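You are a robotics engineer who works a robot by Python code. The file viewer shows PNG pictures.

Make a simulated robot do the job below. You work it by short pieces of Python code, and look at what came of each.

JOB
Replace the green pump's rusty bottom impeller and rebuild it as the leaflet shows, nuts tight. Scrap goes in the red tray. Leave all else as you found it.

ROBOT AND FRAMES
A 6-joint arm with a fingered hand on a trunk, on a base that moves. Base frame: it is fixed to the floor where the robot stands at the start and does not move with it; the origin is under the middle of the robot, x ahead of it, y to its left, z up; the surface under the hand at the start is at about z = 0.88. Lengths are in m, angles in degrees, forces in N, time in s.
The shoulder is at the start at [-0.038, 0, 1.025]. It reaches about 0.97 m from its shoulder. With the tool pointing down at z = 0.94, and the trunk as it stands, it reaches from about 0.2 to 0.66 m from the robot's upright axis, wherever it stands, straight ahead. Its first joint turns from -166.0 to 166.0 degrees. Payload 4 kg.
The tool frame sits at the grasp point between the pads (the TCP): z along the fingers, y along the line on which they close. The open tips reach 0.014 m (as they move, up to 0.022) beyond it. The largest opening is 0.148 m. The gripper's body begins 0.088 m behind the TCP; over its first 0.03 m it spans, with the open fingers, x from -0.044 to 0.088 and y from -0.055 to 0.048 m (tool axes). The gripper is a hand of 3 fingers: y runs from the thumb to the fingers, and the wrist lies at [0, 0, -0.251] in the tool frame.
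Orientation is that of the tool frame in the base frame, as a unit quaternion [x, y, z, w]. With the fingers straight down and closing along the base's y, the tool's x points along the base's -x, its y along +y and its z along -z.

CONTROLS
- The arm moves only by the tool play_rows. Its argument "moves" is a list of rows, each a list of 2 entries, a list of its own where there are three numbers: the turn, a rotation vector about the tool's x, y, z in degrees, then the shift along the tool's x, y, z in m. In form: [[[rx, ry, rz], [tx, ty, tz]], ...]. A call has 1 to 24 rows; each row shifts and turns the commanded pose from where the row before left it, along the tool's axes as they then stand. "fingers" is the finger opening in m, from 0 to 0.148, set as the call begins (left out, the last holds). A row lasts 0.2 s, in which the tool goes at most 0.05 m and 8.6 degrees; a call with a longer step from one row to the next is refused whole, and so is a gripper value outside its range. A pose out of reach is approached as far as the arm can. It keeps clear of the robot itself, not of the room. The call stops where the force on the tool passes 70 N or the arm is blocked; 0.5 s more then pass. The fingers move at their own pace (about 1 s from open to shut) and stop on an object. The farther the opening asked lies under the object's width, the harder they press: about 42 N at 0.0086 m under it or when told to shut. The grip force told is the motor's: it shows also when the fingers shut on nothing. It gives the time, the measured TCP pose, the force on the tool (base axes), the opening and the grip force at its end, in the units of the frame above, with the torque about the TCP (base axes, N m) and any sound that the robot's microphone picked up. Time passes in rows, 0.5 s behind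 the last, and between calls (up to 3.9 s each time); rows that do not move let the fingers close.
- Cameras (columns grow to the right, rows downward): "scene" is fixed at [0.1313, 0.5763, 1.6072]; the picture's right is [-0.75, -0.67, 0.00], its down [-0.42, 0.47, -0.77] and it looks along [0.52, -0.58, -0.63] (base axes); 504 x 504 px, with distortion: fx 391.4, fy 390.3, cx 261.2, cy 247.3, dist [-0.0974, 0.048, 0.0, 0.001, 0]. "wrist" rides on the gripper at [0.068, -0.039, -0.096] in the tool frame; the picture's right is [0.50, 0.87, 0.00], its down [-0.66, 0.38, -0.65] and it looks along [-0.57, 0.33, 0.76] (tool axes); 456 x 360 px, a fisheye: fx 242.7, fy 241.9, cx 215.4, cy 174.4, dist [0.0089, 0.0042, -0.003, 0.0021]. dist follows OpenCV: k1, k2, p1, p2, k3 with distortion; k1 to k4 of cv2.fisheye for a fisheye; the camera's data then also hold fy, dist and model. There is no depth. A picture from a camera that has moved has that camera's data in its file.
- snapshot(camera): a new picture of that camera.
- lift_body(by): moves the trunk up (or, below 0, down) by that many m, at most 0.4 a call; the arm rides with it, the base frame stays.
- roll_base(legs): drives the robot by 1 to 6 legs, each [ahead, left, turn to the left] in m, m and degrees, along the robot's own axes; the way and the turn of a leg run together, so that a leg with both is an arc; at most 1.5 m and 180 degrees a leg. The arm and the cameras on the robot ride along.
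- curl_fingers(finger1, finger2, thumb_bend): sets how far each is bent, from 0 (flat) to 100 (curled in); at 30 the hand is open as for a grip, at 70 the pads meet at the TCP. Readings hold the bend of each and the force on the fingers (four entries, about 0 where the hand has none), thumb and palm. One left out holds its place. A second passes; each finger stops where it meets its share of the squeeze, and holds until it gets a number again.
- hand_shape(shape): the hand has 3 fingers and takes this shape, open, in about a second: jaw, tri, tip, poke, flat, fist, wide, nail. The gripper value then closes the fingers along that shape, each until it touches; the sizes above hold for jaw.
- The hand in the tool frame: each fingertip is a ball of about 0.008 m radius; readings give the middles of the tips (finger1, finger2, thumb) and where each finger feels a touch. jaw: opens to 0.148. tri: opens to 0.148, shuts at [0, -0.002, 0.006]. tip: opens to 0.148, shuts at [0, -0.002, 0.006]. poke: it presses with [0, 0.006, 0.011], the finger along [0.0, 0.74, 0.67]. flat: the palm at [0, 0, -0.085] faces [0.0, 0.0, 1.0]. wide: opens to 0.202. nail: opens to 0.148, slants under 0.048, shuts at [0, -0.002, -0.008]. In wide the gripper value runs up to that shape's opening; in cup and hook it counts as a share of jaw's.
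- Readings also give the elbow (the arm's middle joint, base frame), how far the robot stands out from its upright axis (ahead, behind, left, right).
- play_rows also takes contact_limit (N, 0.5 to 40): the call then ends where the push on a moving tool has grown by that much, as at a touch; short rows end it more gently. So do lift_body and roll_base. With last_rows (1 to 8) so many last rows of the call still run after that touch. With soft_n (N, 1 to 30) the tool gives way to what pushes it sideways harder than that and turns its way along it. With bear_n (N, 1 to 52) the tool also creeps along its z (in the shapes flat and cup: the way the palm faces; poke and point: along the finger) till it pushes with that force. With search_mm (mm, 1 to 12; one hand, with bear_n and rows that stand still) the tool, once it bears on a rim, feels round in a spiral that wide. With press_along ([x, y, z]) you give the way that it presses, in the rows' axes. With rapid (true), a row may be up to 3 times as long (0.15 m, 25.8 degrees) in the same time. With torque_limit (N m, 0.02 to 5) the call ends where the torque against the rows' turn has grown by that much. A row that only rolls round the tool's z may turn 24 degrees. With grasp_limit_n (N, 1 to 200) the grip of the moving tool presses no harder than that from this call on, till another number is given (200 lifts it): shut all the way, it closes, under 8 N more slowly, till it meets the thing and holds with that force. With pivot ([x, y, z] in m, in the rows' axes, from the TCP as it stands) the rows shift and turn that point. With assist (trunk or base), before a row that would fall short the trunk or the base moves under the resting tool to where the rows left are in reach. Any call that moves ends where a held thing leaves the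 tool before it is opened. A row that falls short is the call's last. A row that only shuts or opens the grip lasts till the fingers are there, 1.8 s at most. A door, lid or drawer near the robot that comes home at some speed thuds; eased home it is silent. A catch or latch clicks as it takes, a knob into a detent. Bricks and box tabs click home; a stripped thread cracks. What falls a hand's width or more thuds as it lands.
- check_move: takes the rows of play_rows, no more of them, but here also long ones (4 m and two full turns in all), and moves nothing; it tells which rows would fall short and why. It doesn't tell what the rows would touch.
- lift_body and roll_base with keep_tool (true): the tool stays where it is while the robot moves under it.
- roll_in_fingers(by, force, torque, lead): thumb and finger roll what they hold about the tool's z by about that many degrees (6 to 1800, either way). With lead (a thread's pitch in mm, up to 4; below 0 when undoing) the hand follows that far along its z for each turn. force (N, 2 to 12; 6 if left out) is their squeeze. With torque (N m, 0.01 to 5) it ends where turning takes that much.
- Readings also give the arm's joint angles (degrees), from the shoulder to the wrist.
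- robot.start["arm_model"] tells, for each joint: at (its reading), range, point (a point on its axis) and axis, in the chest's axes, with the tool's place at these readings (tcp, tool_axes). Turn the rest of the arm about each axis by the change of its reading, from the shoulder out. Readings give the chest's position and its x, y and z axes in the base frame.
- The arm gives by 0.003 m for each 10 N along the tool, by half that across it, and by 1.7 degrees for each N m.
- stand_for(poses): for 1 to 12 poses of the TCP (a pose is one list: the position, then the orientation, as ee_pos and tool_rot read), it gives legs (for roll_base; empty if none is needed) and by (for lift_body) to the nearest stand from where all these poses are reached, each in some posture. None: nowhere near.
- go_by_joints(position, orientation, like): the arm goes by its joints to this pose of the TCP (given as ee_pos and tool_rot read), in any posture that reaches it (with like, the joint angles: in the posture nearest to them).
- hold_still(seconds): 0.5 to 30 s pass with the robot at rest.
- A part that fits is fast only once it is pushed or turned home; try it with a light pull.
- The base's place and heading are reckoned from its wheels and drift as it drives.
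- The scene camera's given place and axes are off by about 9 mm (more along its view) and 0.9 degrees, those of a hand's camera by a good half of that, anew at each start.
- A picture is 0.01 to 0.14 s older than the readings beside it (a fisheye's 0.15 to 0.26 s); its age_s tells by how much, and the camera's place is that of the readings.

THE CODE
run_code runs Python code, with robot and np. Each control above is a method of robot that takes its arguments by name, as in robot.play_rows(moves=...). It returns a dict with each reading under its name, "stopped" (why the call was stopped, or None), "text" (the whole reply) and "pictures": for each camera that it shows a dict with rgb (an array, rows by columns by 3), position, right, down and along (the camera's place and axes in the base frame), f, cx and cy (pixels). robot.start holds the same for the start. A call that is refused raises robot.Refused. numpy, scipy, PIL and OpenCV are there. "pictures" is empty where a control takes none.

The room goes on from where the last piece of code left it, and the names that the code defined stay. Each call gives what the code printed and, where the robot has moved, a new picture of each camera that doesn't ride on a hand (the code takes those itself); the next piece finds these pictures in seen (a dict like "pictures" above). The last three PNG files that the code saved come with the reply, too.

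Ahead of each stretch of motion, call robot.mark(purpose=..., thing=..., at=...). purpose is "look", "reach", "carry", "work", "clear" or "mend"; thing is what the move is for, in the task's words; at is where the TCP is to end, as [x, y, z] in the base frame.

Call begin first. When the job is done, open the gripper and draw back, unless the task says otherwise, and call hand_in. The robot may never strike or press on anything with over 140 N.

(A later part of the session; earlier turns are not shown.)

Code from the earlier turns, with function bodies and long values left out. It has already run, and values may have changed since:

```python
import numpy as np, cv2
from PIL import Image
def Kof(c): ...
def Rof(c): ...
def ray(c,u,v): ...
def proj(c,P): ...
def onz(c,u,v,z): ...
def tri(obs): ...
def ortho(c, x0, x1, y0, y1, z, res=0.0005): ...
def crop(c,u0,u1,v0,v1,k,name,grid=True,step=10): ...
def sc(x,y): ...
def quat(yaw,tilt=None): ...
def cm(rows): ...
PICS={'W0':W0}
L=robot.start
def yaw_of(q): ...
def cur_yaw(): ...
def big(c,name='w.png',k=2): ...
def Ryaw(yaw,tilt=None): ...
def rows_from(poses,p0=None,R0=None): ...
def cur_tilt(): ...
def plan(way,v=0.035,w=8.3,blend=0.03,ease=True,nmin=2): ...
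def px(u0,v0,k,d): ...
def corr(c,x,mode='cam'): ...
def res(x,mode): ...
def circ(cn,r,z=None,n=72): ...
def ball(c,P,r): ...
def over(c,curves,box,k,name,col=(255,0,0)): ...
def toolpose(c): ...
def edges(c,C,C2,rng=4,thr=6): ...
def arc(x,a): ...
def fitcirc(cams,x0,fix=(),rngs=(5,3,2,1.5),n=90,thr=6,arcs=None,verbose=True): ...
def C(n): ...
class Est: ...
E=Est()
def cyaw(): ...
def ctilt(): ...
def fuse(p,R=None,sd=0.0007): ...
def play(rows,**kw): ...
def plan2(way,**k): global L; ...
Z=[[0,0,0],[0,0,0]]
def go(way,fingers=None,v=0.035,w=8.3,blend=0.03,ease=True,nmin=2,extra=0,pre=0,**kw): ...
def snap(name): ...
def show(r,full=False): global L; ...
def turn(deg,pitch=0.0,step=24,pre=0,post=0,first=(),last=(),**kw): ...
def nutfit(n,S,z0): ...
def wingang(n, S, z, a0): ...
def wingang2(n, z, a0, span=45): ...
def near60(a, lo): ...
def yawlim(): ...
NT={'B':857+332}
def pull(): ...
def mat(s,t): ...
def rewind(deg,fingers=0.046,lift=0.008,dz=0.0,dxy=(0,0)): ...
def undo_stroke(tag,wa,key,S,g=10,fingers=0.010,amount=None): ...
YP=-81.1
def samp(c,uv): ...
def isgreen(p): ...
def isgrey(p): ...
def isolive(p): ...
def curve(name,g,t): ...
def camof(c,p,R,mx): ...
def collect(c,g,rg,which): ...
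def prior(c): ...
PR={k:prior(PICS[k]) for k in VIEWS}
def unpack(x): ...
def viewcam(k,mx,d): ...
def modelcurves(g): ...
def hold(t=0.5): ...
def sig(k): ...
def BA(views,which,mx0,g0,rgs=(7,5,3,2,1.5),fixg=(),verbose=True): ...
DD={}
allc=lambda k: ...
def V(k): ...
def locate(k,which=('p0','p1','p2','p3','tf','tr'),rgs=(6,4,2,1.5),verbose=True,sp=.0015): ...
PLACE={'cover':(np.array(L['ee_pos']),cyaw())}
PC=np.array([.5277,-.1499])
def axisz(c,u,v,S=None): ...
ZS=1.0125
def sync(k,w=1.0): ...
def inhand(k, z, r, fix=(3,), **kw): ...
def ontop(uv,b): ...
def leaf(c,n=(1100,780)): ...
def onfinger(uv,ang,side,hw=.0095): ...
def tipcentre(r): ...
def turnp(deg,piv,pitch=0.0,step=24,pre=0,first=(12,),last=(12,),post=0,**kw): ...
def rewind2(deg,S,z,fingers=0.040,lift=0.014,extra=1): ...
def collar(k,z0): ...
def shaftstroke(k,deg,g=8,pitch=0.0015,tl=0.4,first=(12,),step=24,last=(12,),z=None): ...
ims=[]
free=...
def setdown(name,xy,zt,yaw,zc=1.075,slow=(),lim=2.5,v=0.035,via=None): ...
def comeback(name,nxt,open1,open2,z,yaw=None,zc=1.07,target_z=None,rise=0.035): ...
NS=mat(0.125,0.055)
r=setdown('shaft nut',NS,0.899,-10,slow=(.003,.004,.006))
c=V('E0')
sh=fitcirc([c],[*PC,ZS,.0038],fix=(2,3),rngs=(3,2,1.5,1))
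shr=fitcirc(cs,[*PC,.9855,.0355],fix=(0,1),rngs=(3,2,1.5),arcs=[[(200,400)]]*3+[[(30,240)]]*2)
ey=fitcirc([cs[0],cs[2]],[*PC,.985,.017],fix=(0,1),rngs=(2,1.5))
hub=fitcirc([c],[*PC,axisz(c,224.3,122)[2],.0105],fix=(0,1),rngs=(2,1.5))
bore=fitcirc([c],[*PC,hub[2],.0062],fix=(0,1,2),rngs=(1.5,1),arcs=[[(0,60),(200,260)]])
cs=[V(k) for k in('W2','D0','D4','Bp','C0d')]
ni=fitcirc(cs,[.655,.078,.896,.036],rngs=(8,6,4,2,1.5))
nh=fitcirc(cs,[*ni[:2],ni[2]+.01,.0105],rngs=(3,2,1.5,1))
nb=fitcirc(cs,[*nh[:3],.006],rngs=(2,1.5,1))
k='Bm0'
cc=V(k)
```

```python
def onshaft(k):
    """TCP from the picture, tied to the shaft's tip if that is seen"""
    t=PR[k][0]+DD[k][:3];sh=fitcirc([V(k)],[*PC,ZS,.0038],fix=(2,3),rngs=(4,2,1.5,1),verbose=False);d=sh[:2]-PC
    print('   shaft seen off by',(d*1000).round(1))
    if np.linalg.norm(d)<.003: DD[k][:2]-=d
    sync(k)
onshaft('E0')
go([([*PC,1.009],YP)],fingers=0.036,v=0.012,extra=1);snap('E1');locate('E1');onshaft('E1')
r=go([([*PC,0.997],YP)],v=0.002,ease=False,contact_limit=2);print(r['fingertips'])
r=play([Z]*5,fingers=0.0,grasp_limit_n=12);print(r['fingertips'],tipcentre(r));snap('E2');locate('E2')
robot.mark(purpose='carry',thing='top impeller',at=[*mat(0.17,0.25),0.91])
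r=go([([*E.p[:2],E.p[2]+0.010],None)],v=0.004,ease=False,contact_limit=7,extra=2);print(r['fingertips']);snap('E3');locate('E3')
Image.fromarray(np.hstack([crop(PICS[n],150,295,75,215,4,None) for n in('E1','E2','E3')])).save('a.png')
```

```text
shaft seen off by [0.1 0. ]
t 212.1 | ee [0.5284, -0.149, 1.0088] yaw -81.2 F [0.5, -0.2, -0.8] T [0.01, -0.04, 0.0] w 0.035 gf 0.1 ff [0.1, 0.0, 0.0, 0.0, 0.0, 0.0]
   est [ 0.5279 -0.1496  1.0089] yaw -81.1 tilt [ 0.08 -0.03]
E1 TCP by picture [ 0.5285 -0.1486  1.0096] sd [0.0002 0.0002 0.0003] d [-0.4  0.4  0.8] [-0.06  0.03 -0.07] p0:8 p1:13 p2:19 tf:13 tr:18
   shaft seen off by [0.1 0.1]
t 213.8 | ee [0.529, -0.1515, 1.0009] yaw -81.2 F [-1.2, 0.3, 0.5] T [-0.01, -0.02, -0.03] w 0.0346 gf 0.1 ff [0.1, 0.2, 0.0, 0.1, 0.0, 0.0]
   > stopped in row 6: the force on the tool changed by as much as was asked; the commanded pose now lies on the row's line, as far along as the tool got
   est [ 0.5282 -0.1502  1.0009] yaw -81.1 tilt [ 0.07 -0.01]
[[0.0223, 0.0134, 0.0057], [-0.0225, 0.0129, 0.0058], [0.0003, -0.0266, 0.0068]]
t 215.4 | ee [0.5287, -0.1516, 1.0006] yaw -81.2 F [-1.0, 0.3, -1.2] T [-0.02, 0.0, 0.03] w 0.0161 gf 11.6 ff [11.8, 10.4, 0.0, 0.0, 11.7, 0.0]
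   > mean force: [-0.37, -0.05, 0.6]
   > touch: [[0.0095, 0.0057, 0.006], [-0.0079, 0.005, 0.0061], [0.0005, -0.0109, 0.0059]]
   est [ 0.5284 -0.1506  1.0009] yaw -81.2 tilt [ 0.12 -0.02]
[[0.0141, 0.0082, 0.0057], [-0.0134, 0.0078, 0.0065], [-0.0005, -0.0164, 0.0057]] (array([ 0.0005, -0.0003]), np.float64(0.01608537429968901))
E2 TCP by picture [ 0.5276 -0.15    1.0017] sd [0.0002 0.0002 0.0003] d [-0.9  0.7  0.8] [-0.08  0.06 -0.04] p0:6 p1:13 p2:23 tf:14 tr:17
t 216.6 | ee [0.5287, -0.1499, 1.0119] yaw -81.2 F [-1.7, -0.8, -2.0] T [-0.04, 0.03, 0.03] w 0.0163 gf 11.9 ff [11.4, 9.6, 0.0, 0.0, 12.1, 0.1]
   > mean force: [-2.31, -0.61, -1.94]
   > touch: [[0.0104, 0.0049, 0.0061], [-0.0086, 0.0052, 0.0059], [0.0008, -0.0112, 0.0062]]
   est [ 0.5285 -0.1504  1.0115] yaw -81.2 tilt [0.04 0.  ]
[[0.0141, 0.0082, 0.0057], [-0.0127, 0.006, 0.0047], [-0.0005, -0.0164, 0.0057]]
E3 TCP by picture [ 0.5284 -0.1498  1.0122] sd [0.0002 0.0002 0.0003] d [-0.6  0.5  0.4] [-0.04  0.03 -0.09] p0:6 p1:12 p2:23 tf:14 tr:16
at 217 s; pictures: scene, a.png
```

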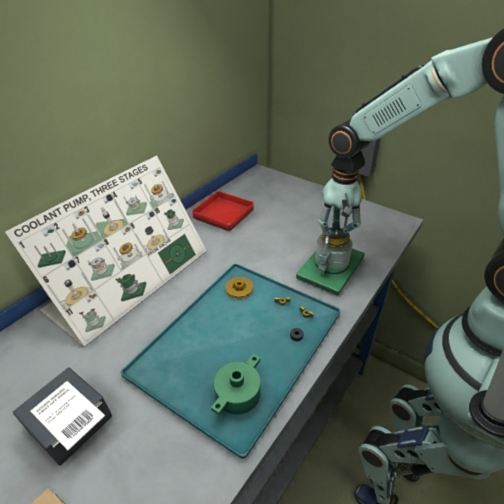

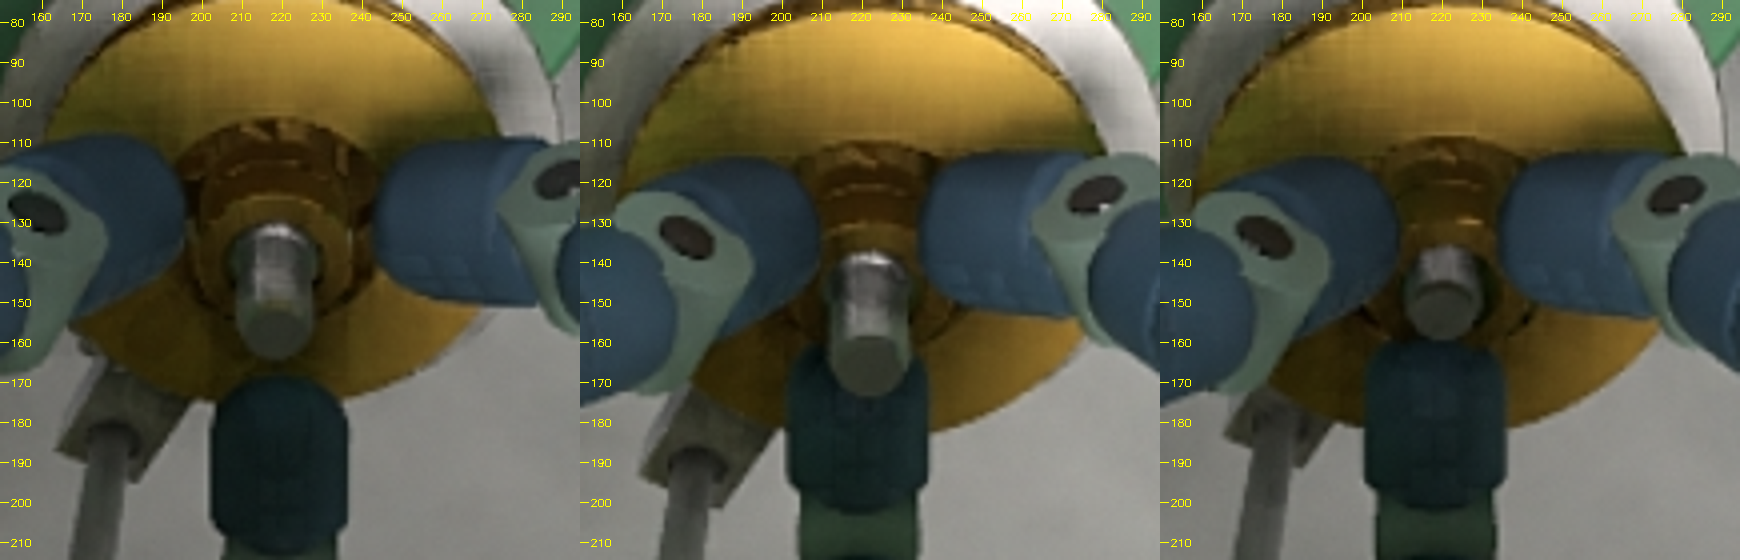

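```python
I3=mat(0.153,0.257);print(I3)
r=setdown('top impeller',I3,0.9095,YP,slow=(.004,.006,.008),lim=3)
big(PICS['top impeller_down'],'b.png',2)
if r['stopped'] and 'force' in r['stopped'] and abs(L['ee_pos'][2]-.9095)<.005:
    comeback('top impeller','upper casing',0.045,0.112,1.02,target_z=0.965)
    c=snap('F0');locate('F0');big(c,'a.png',3)
```

```text
[0.6496 0.1617]
t 220.7 | ee [0.6502, 0.1625, 0.9219] yaw -80.8 F [-0.3, 0.4, -2.2] T [-0.02, -0.03, -0.01] w 0.0155 gf 12.2 ff [13.0, 10.5, 0.0, 0.0, 10.1, 0.0]
   > touch: [[0.0106, 0.0065, 0.0054], [-0.0078, 0.0051, 0.006], [0.0022, -0.0102, 0.0056]]
   est [0.6499 0.162  0.9231] yaw -81.0 tilt [-0.02  0.06]
t 222.3 | ee [0.6498, 0.1607, 0.9094] yaw -80.8 F [-0.3, 0.0, 0.2] T [0.04, 0.0, 0.0] w 0.0154 gf 12.0 ff [13.7, 9.9, 0.0, 0.0, 10.3, 0.1]
   > touch: [[0.0107, 0.0054, 0.0062], [-0.0085, 0.0057, 0.0058], [0.0024, -0.0102, 0.0057]]
   > stopped in row 6: the force on the tool changed by as much as was asked; the commanded pose now lies on the row's line, as far along as the tool got
   est [0.6497 0.1614 0.9094] yaw -80.9 tilt [-0.03  0.07]
t 224.6 | ee [0.6489, 0.1601, 0.9445] yaw -80.8 F [0.2, -0.2, 0.0] T [0.0, -0.01, -0.01] w 0.0451 gf 0.1 ff [0.1, 0.0, 0.1, 0.0, 0.0, 0.0]
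   est [0.6494 0.1611 0.9447] yaw -80.9 tilt [-0.02  0.02]
t 227.9 | ee [0.5264, -0.149, 1.0184] yaw -81.4 F [0.2, 0.0, 0.4] T [0.01, 0.03, -0.01] w 0.1091 gf 0.0 ff [0.0, 0.0, 0.0, 0.0, 0.1, 0.0]
   > mean force: [0.29, 0.0, -0.81]
   est [ 0.5271 -0.1495  1.0193] yaw -81.2 tilt [-0.05 -0.06]
F0 TCP by picture [ 0.5259 -0.1478  1.0191] sd [0.0002 0.0002 0.0003] d [-0.7  0.9  0.4] [0.03 0.01 0.07] p0:7 p1:13 p2:18 p3:10 tr:22
at 228 s; pictures: scene, b.png, a.png
```

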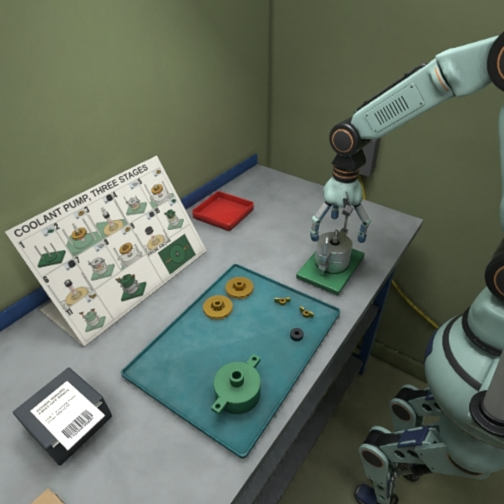

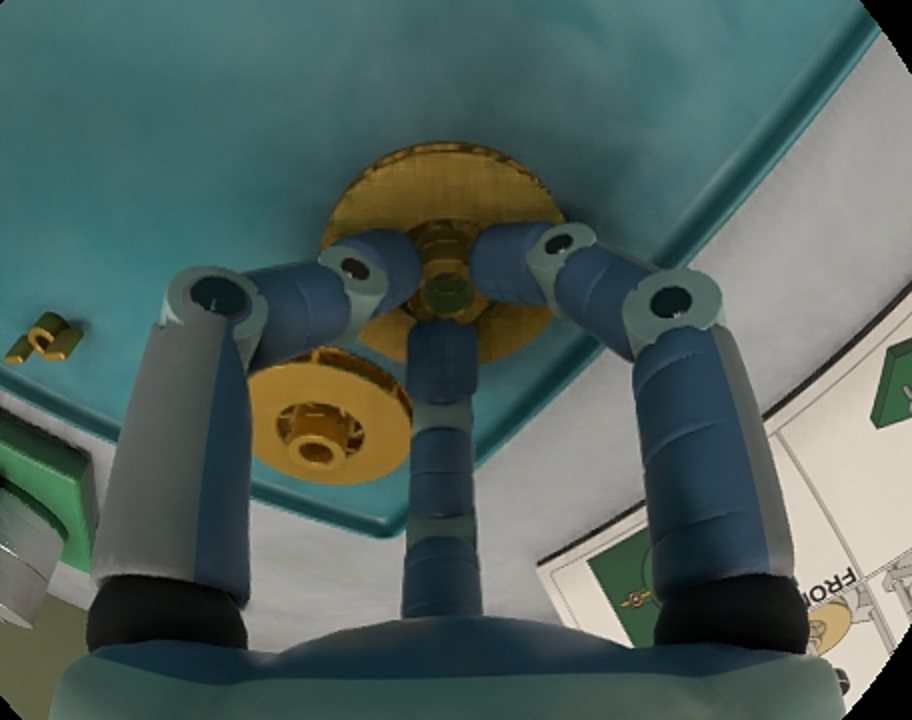

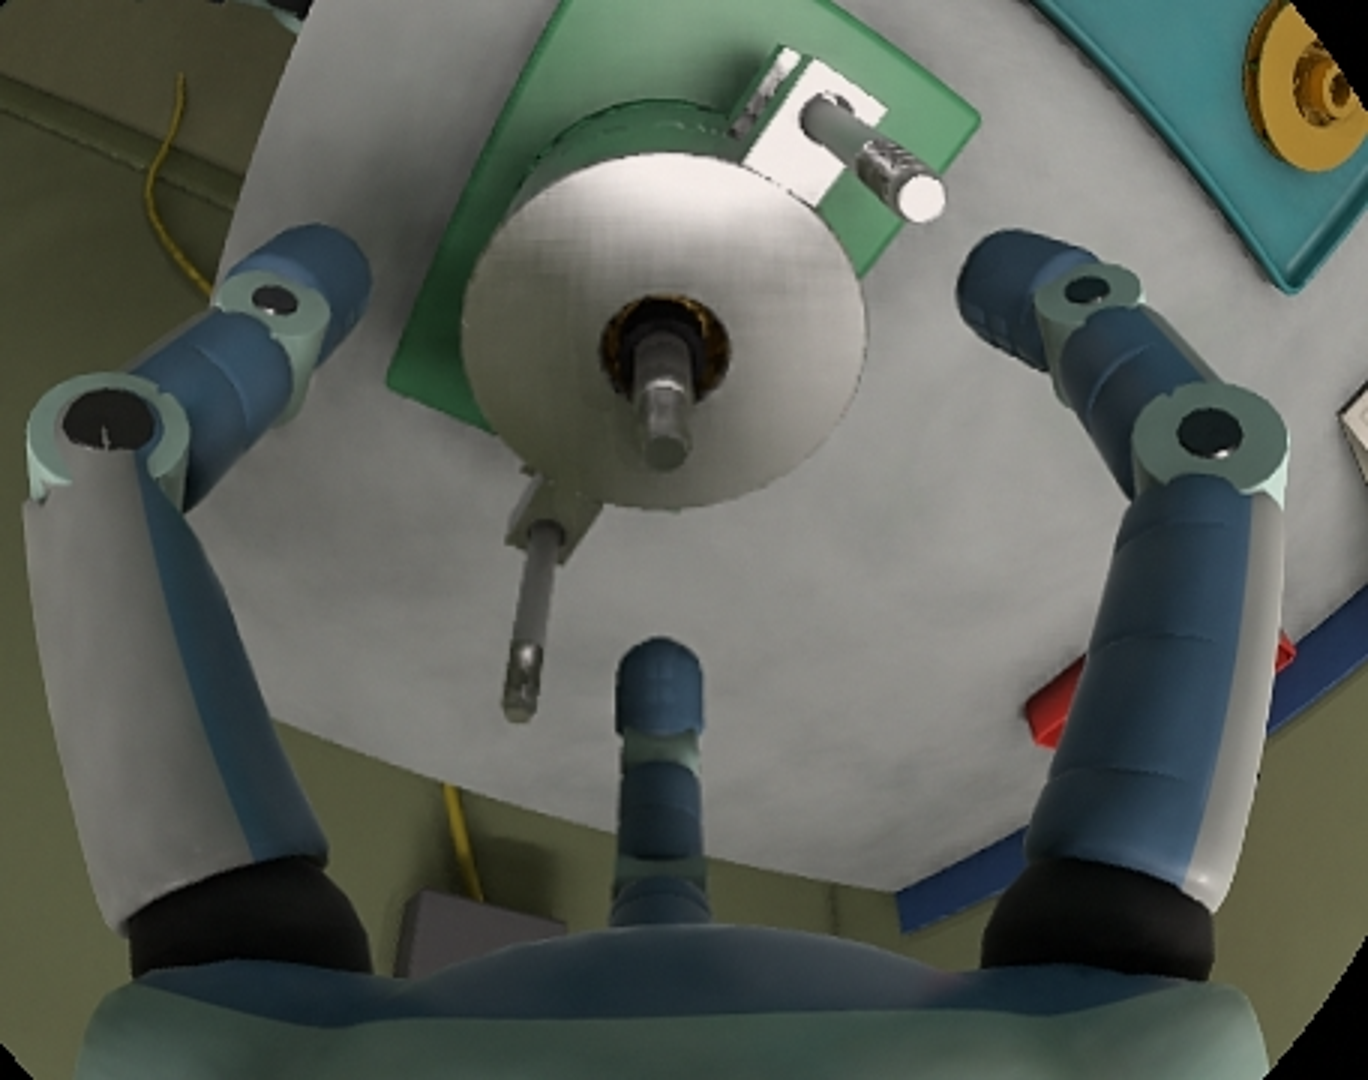

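```python
onshaft('F0')
go([([*PC,0.967],YP)],v=0.018,extra=1);snap('F1');locate('F1');onshaft('F1')
rows=[[[0,0,0],E.R.inv().apply([*(PC-E.p[:2]),0]).tolist()]]+[Z]*4
r=play(rows,fingers=0.0,grasp_limit_n=18);print(r['fingertips'],tipcentre(r));snap('F2');locate('F2')
K2=mat(0.33,0.218)
robot.mark(purpose='carry',thing='upper casing',at=[*K2,0.912])
r=go([([*E.p[:2],1.033],None)],v=0.005,ease=False,contact_limit=14,extra=2);snap('F3');locate('F3')
Image.fromarray(np.hstack([crop(PICS[n],110,350,0,280,3,None) for n in('F2','F3')])).save('a.png')
```

```text
shaft seen off by [ 0.2 -0. ]
t 228.9 | ee [0.5284, -0.1516, 0.9684] yaw -81.4 F [0.2, 0.9, -0.3] T [0.0, -0.02, 0.01] w 0.1091 gf 0.1 ff [0.0, 0.1, 0.1, 0.0, 0.0, 0.0]
   est [ 0.5279 -0.1505  0.9675] yaw -81.2 tilt [-0.02 -0.02]
F1 TCP by picture [ 0.5288 -0.1502  0.9727] sd [0.0002 0.0003 0.0008] d [0.  0.5 4.2] [-0.18 -0.09  0.01] p1:12 p2:16 tr:17
   shaft seen off by [-1.   1.4]
t 230.4 | ee [0.5274, -0.148, 0.9681] yaw -80.9 F [0.6, 0.2, -0.8] T [0.01, -0.03, 0.02] w 0.0933 gf 16.6 ff [1.6, 1.7, 0.1, 0.0, 0.0, 0.0]
   > mean force: [0.28, -0.08, -0.03]
   > touch: [[0.0392, 0.0219, 0.0058], [-0.0406, 0.0232, 0.0069], -]
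   est [ 0.5276 -0.1494  0.9715] yaw -81.1 tilt [-0.06 -0.02]
[[0.0455, 0.0262, 0.0049], [-0.0454, 0.0278, 0.0062], [0.0002, -0.0577, 0.0061]] (array([-0.0005, -0.0032]), np.float64(0.05455118262658705))
F2 TCP by picture [ 0.5267 -0.1478  0.9693] sd [0.0002 0.0003 0.0008] d [-1.2  0.7  0.4] [ 0.   -0.01 -0.03] p1:14 p2:17 tr:9
t 233.6 | ee [0.528, -0.1495, 1.0282] yaw -80.9 F [0.1, 0.7, -5.5] T [0.01, -0.03, 0.01] w 0.0848 gf 17.7 ff [15.0, 16.2, 0.1, 0.0, 12.8, 0.0]
   > mean force: [0.41, 0.09, -4.82]
   > touch: [[0.038, 0.0207, 0.0055], [-0.0403, 0.0221, 0.0061], [-0.001, -0.0455, 0.0068]]
   est [ 0.5278 -0.1494  1.0325] yaw -81.0 tilt [-0.  0.]
F3 TCP by picture [ 0.5281 -0.1493  1.0292] sd [0.0002 0.0002 0.0003] d [-0.3  0.1  0.2] [-0.02  0.04 -0.04] p0:6 p1:13 p2:13 p3:10 tf:6 tr:20
at 234 s; pictures: scene, a.png
```

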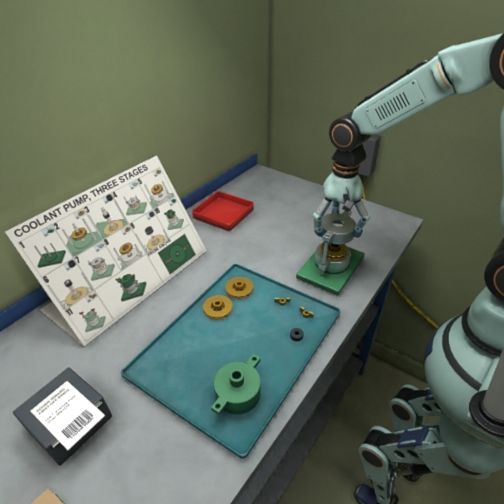

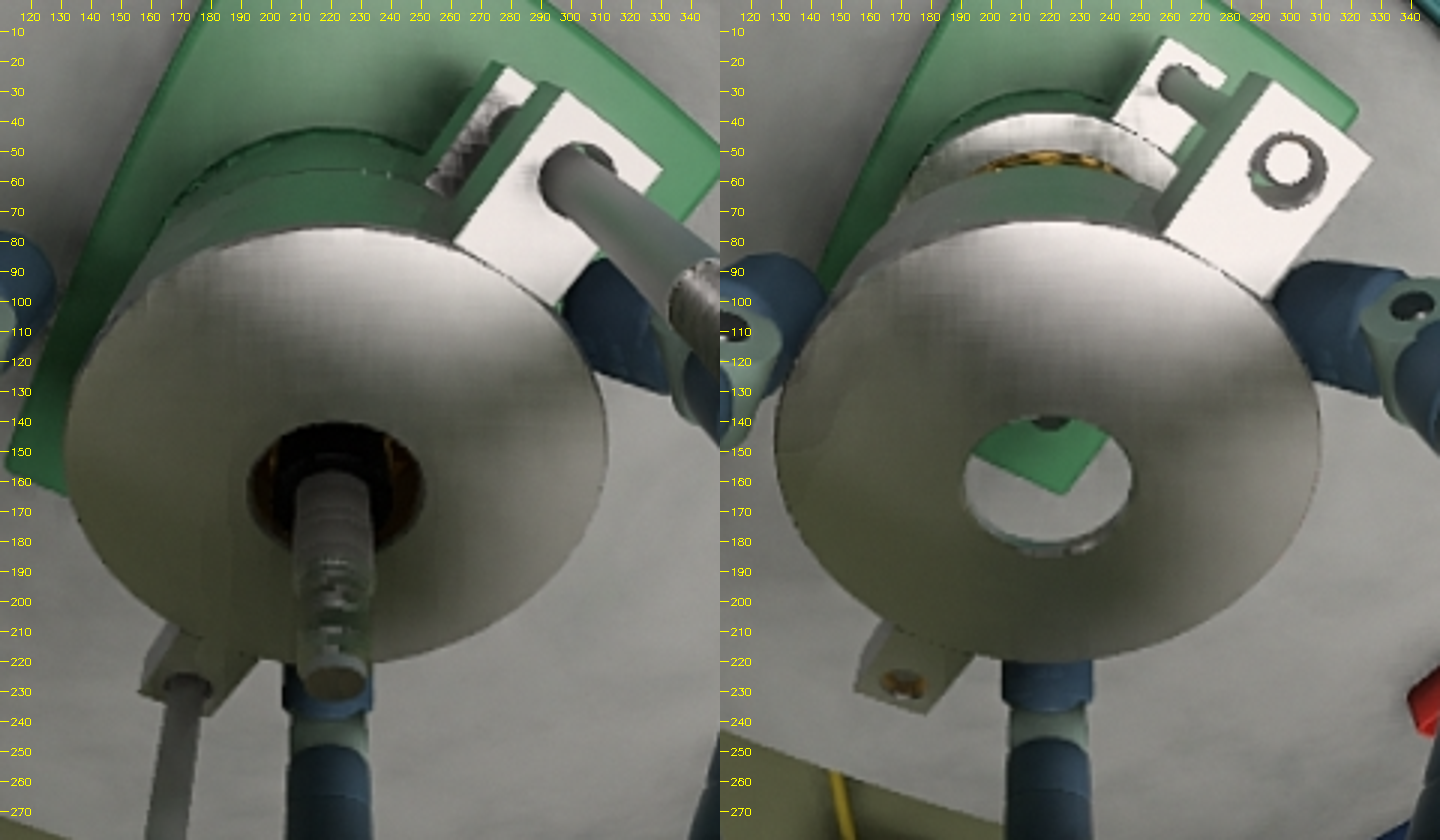

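```python
E.p[2]=1.0305
r=setdown('upper casing',K2,0.913,YP,zc=1.082,slow=(.004,.008),lim=5,v=0.032)
big(PICS['upper casing_down'],'b.png',2)
if r['stopped'] and 'force' in r['stopped'] and abs(L['ee_pos'][2]-.913)<.006:
    comeback('upper casing','upper sleeve',0.110,0.045,1.03,target_z=0.975,rise=0.05)
    c=snap('G0');locate('G0',sp=.0008);crop(c,150,300,30,200,7,'a.png')
```

```text
t 238.9 | ee [0.5832, 0.3305, 0.9257] yaw -80.9 F [0.3, 0.0, -5.7] T [-0.02, 0.01, 0.0] w 0.0846 gf 18.1 ff [15.4, 15.6, 0.0, 0.0, 12.5, 0.0]
   > touch: [[0.0376, 0.0218, 0.0066], [-0.0396, 0.0228, 0.0061], [-0.0006, -0.0468, 0.0055]]
   est [0.5831 0.3304 0.9271] yaw -81.1 tilt [-0.    0.04]
t 240.8 | ee [0.5836, 0.3306, 0.9106] yaw -80.9 F [-0.2, 0.6, -3.8] T [0.06, -0.04, -0.02] w 0.0846 gf 18.0 ff [15.2, 15.7, 0.0, 0.0, 13.0, 0.0]
   > touch: [[0.0392, 0.0217, 0.0062], [-0.0397, 0.0227, 0.0056], [-0.0015, -0.0463, 0.0061]]
   > stopped in row 6: the force on the tool changed by as much as was asked; the commanded pose now lies on the row's line, as far along as the tool got
   est [0.5833 0.3304 0.9116] yaw -81.0 tilt [-0.    0.01]
t 243.9 | ee [0.582, 0.3301, 0.9603] yaw -80.9 F [-0.5, 0.0, 0.0] T [0.02, -0.04, 0.0] w 0.1089 gf 0.1 ff [0.0, 0.0, 0.0, 0.0, 0.0, 0.1]
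   est [0.583  0.3304 0.9608] yaw -81.0 tilt [0. 0.]
t 247.6 | ee [0.5261, -0.1516, 1.0257] yaw -80.9 F [0.1, -0.4, 0.7] T [-0.01, -0.02, -0.03] w 0.0446 gf 0.0 ff [0.0, 0.1, 0.1, 0.0, 0.1, 0.1]
   > mean force: [0.11, 0.47, -0.37]
   est [ 0.527  -0.1506  1.028 ] yaw -81.1 tilt [-0.  0.]
G0 TCP by picture [ 0.5264 -0.1511  1.0257] sd [0.0002 0.0002 0.0002] d [ 0.   0.4 -0.4] [0.06 0.05 0.02] p0:19 p1:13 p2:19 p3:11 tf:7 tr:19
at 248 s; pictures: scene, b.png, a.png
```

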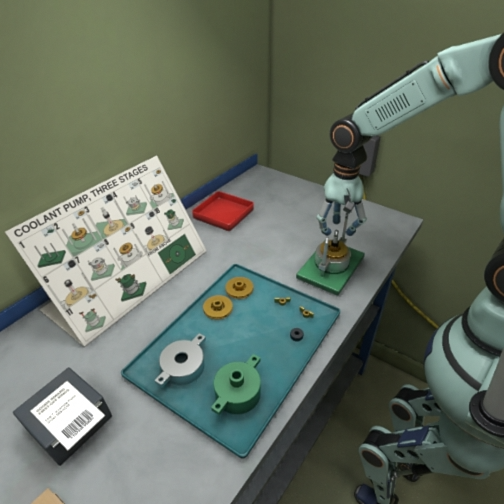

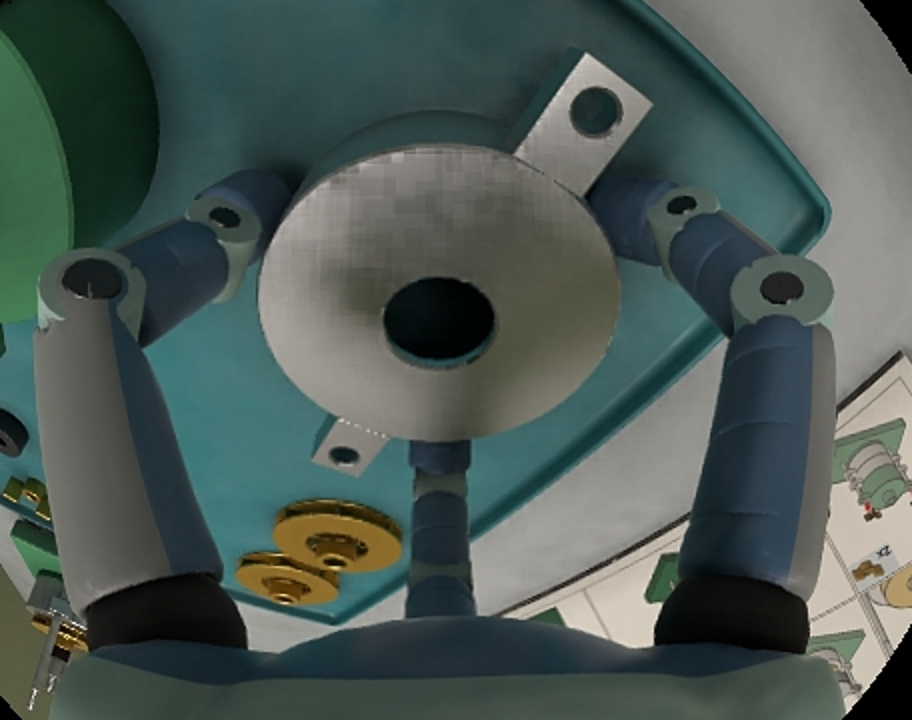

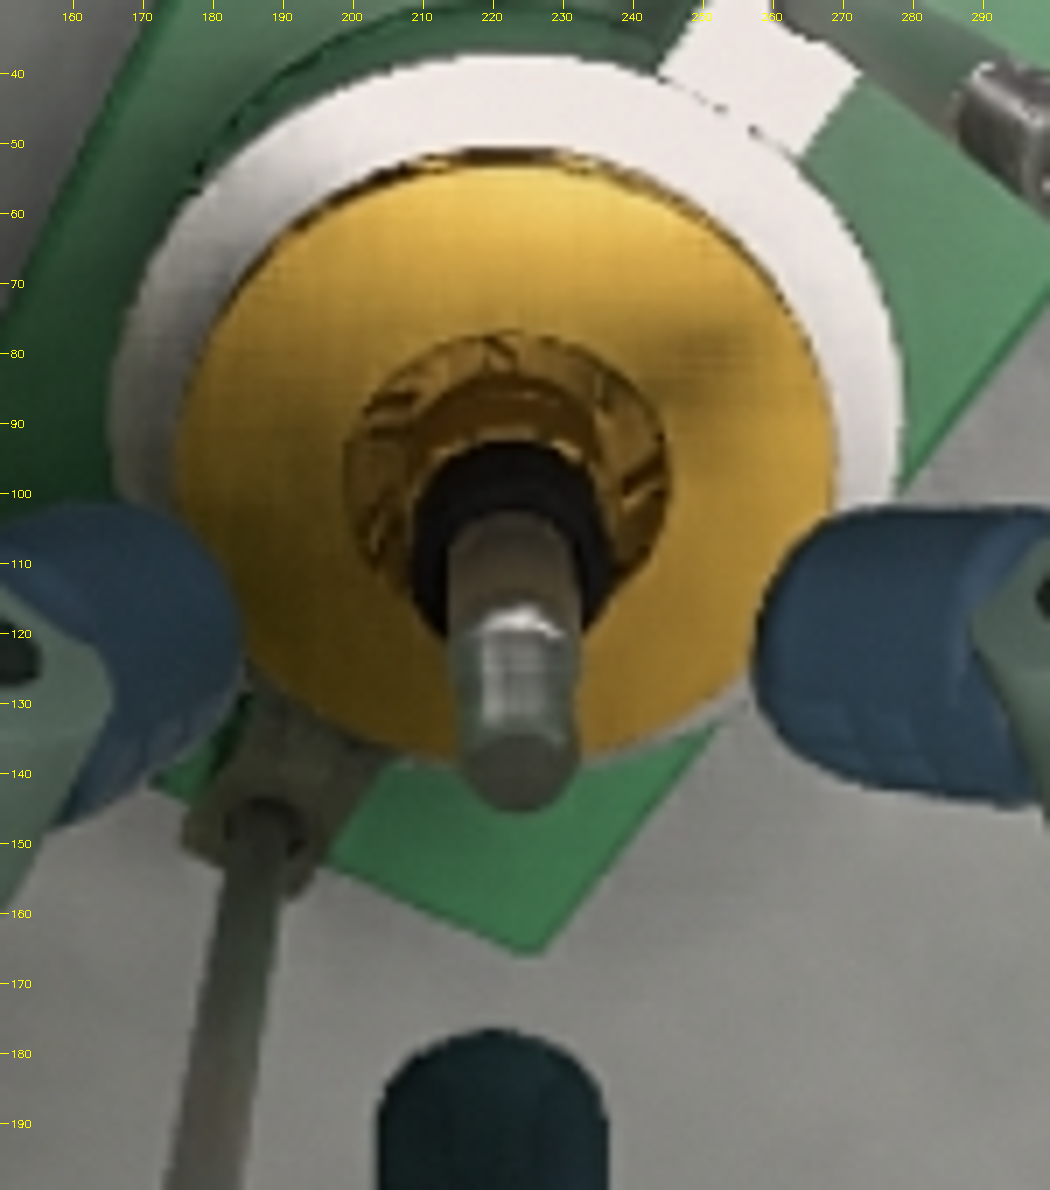

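```python
onshaft('G0');c=V('G0')
ca=fitcirc([c],[*PC,.939,.045],fix=(0,1),rngs=(4,3,2,1.5),arcs=[[(40,220)]])
ey=fitcirc([c],[*PC,.952,.0176],fix=(0,1,3),rngs=(3,2,1.5),arcs=[[(20,240)]])
sl=fitcirc([c],[*PC,.976,.0095],fix=(0,1),rngs=(2,1.5),arcs=[[(-20,40),(220,280)]],thr=3)
over(c,[circ(x,x[3]) for x in(ca,ey,sl)]+[circ(PC,.0107,.962),circ(PC,.0095,.962),circ(PC,.005,.976)],(180,270,65,150),10,'a.png')
robot.mark(purpose='reach',thing='upper sleeve',at=[*PC,0.975])
go([([*PC,0.977],YP)],fingers=0.036,v=0.018,extra=1);c=snap('G1');locate('G1',sp=.0008)
c=V('G1');over(c,[circ(PC,.0095,.976),circ(PC,.0107,.962),circ(PC,.0038,ZS),circ(PC,.0176,.952)],(170,275,100,225),8,'b.png');
```

```text
shaft seen off by [ 0.2 -0.3]
circle [ 0.5277 -0.1499  0.9437  0.045 ] n 42 med res 0.28
circle [ 0.5277 -0.1499  0.9546  0.0176] n 54 med res 0.25
circle [ 0.5277 -0.1499  0.9774  0.0096] n 22 med res 0.12
t 248.8 | ee [0.5285, -0.1507, 0.9789] yaw -80.9 F [0.0, 0.1, -0.6] T [0.0, 0.01, -0.01] w 0.0358 gf 0.2 ff [0.0, 0.0, 0.1, 0.0, 0.0, 0.1]
   est [ 0.528  -0.1502  0.9776] yaw -81.1 tilt [-0.    0.04]
G1 TCP by picture [ 0.5281 -0.1503  0.9802] sd [0.0002 0.0002 0.0002] d [-0.5 -0.   2. ] [-0.14  0.04 -0.06] p0:9 p1:13 p2:19 p3:7 tf:14 tr:15
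at 249 s; pictures: scene, a.png, b.png
```

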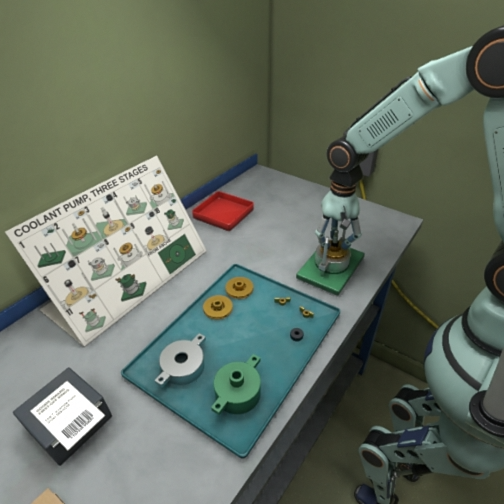

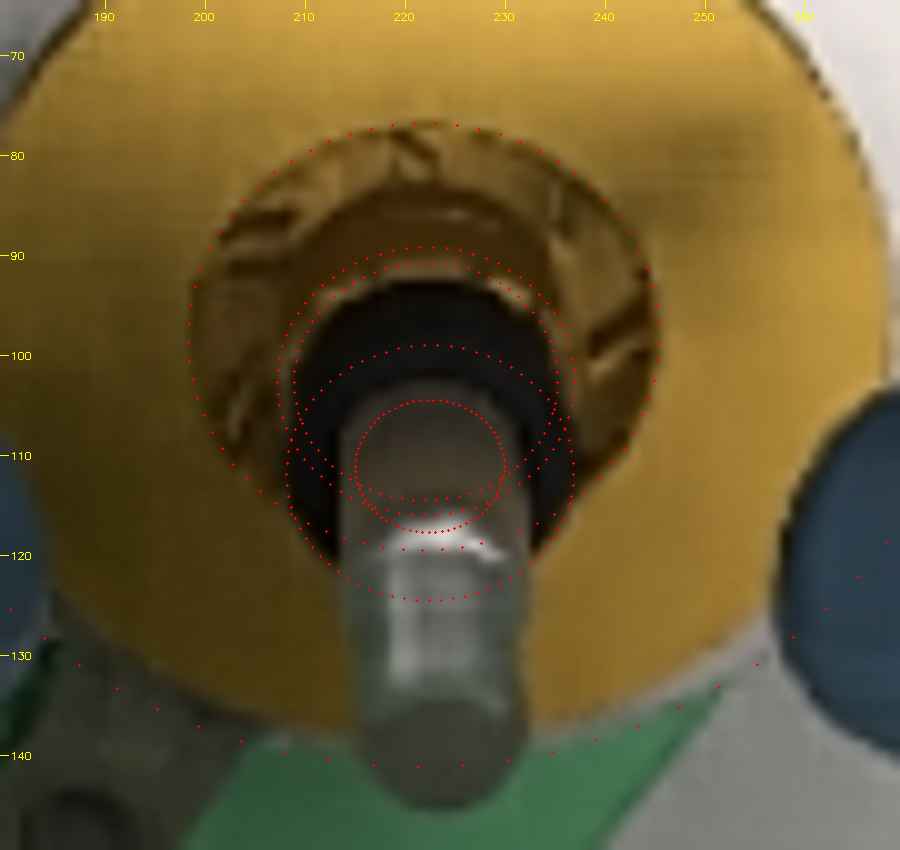

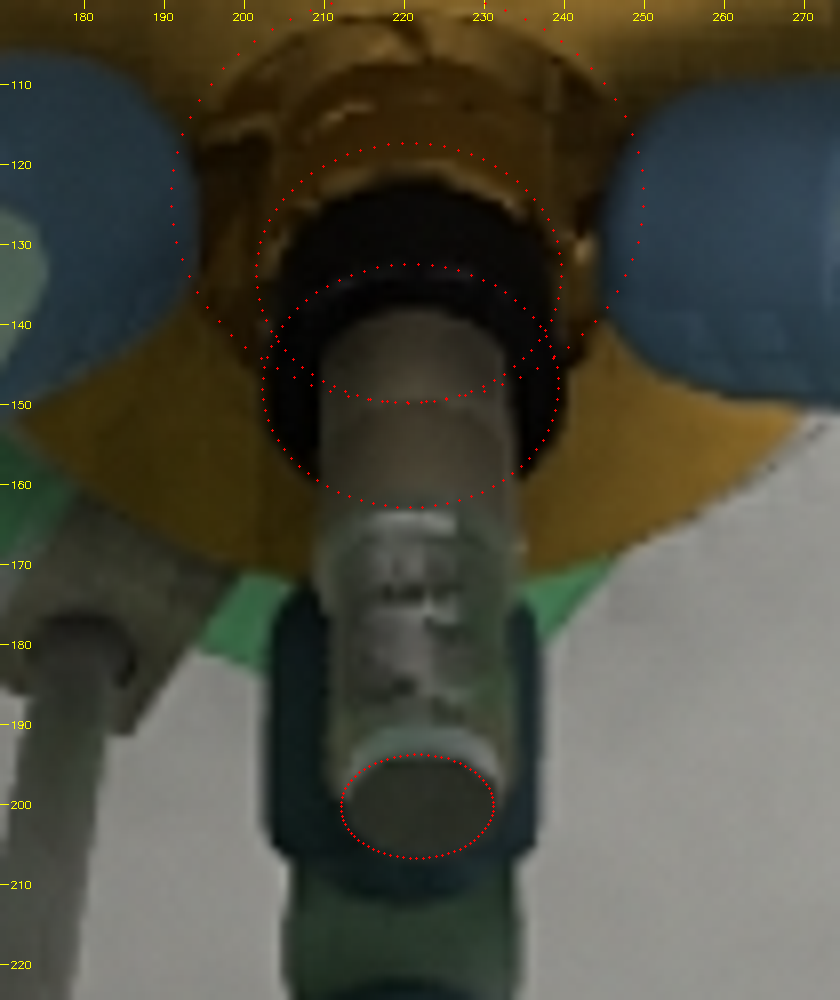

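```python
def grip(g,n=3):
    r=play([Z]*n,fingers=0.0,grasp_limit_n=g)
    f=r['finger forces']
    if min(f[0],f[1],f[4])<0.35*g: r=play([Z]*4)
    print('   tips',r['fingertips'],tipcentre(r));return r
sync('G1');r=grip(8);snap('G2')
V2=mat(0.19,0.045)
robot.mark(purpose='carry',thing='upper sleeve',at=[*V2,0.899])
r=go([([*PC,1.030],None)],v=0.005,ease=False,contact_limit=6,extra=2);snap('G3');locate('G3',sp=.0008)
Image.fromarray(np.hstack([crop(PICS[n],170,275,100,205,6,None) for n in('G2','G3')])).save('a.png')
```

```text
t 250.6 | ee [0.5283, -0.1511, 0.9786] yaw -80.9 F [-1.2, -0.5, -0.5] T [-0.02, 0.01, 0.03] w 0.0141 gf 5.8 ff [5.3, 4.1, 0.1, 0.1, 5.6, 0.0]
   > mean force: [-0.53, 0.04, 0.12]
   > touch: [[0.0092, 0.0053, 0.0064], [-0.0073, 0.0053, 0.0067], [0.0019, -0.0095, 0.0067]]
   est [ 0.5281 -0.1505  0.9798] yaw -81.0 tilt [-0.01  0.08]
   tips [[0.0143, 0.0082, 0.0066], [-0.0126, 0.0071, 0.0056], [-0.0014, -0.0153, 0.0064]] (array([ 0.0012, -0.    ]), np.float64(0.015495316922649756))
t 253.4 | ee [0.528, -0.1472, 1.0297] yaw -80.9 F [-0.1, 0.7, -0.1] T [0.01, 0.01, 0.02] w 0.0152 gf 6.0 ff [6.0, 4.3, 0.1, 0.1, 5.4, 0.1]
   > mean force: [0.22, 0.03, 0.06]
   > touch: [[0.0093, 0.005, 0.0057], [-0.0075, 0.0052, 0.0056], [0.002, -0.01, 0.0067]]
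   est [ 0.5278 -0.1491  1.0299] yaw -81.0 tilt [0. 0.]
G3 TCP by picture [ 0.5281 -0.1482  1.0302] sd [0.0002 0.0002 0.0003] d [-0.2  0.2  0.7] [-0.1   0.01 -0.03] p0:12 p1:13 p2:23 p3:7 tf:14 tr:16
at 253 s; pictures: scene, a.png
```

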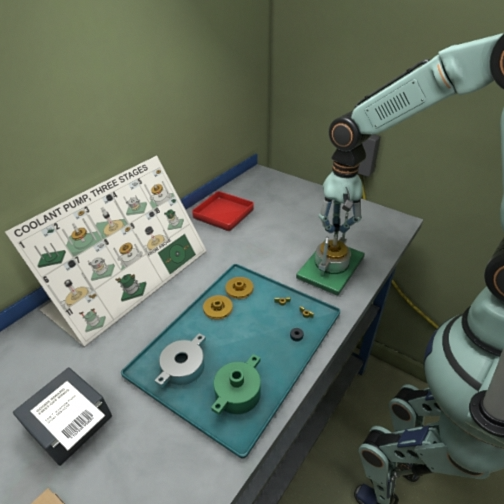

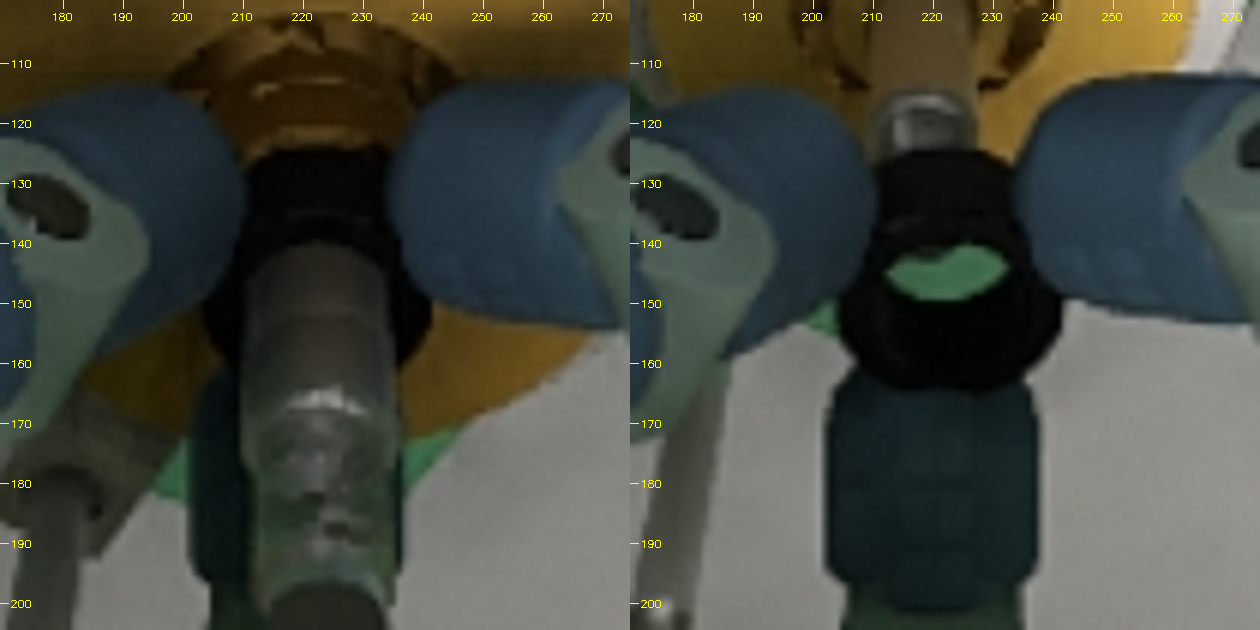

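```python
V2=mat(0.178,0.045)
r=setdown('upper sleeve',V2,0.899,YP,zc=1.062,slow=(.005,),lim=2.5)
big(PICS['upper sleeve_down'],'b.png',2)
def ok(r,z,tol=.006): return bool(r['stopped'] and 'force' in r['stopped'] and abs(L['ee_pos'][2]-z)<tol)
if ok(r,.899):
    comeback('upper sleeve','middle impeller',0.034,0.040,1.025,target_z=0.970)
    c=snap('H0');locate('H0',sp=.0008);onshaft('H0')
    go([([*PC,0.978],YP)],fingers=0.036,v=0.018,extra=2);c=snap('H1');locate('H1',sp=.0008);onshaft('H1')
    r=go([([*PC,0.965],YP)],v=0.002,ease=False,contact_limit=2)
    c=snap('H1b');crop(c,150,295,75,225,6,'a.png')
```

```text
t 256.9 | ee [0.4376, 0.1536, 0.9106] yaw -81.1 F [-0.6, 0.6, -0.4] T [0.01, 0.01, 0.01] w 0.0147 gf 5.8 ff [6.8, 4.5, 0.1, 0.0, 5.6, 0.0]
   > touch: [[0.0092, 0.0053, 0.0063], [-0.0068, 0.0052, 0.0061], [0.0015, -0.0093, 0.0056]]
   est [0.4369 0.1532 0.912 ] yaw -81.1 tilt [ 0.06 -0.01]
t 258.5 | ee [0.4369, 0.1527, 0.8988] yaw -81.1 F [0.1, -0.3, 0.8] T [0.03, 0.0, -0.01] w 0.0141 gf 6.4 ff [7.0, 4.9, 0.0, 0.1, 6.2, 0.1]
   > touch: [[0.0086, 0.0062, 0.0053], [-0.0064, 0.0053, 0.0054], [0.0007, -0.0103, 0.0073]]
   > stopped in row 6: the force on the tool changed by as much as was asked; the commanded pose now lies on the row's line, as far along as the tool got
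   est [0.4367 0.1529 0.8988] yaw -81.1 tilt [ 0.1  -0.04]
t 260.6 | ee [0.4378, 0.1531, 0.9352] yaw -81.1 F [0.9, 0.0, -1.4] T [0.02, 0.0, 0.01] w 0.0351 gf 0.1 ff [0.1, 0.1, 0.0, 0.0, 0.0, 0.1]
   est [0.4372 0.1529 0.9346] yaw -81.1 tilt [ 0.08 -0.03]
t 263.8 | ee [0.5288, -0.1498, 1.0263] yaw -81.7 F [0.1, 0.4, 0.7] T [0.01, -0.03, -0.06] w 0.0411 gf 0.1 ff [0.0, 0.1, 0.1, 0.0, 0.0, 0.1]
   > mean force: [0.12, -0.04, 0.04]
   est [ 0.5282 -0.1499  1.0256] yaw -81.2 tilt [-0.03 -0.04]
H0 TCP by picture [ 0.5266 -0.1494  1.0266] sd [0.0002 0.0002 0.0002] d [-1.9  0.1  0.4] [-0.07  0.12 -0.01] p0:18 p1:13 p2:19 p3:10 tf:7 tr:19
   shaft seen off by [ 0.2 -0.1]
t 265.1 | ee [0.5267, -0.1503, 0.9764] yaw -81.0 F [0.0, 0.0, -0.1] T [0.0, 0.01, -0.02] w 0.0359 gf 0.1 ff [0.0, 0.0, 0.1, 0.0, 0.0, 0.0]
   > mean force: [0.27, 0.08, 0.0]
   est [ 0.5274 -0.15    0.9775] yaw -81.1 tilt [-0.09 -0.03]
H1 TCP by picture [ 0.5261 -0.1493  0.9771] sd [0.0001 0.0002 0.0002] d [-0.7  0.8  0.9] [-0.05  0.14 -0.04] p0:9 p1:14 p2:18 p3:8 tf:14 tr:16
   shaft seen off by [ 0.2 -0. ]
t 267.1 | ee [0.5296, -0.149, 0.9692] yaw -81.1 F [0.8, -0.1, 0.2] T [0.03, 0.0, 0.02] w 0.0361 gf 0.1 ff [0.4, 0.0, 0.0, 0.1, 0.2, 0.0]
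   > touch: [[0.0218, 0.011, 0.0151], -, [0.0029, -0.0276, 0.0153]]
   > stopped in row 7: the force on the tool changed by as much as was asked; the commanded pose now lies on the row's line, as far along as the tool got
   est [ 0.5282 -0.1495  0.9692] yaw -81.1 tilt [-0.11 -0.01]
at 267 s; pictures: scene, b.png, a.png
```

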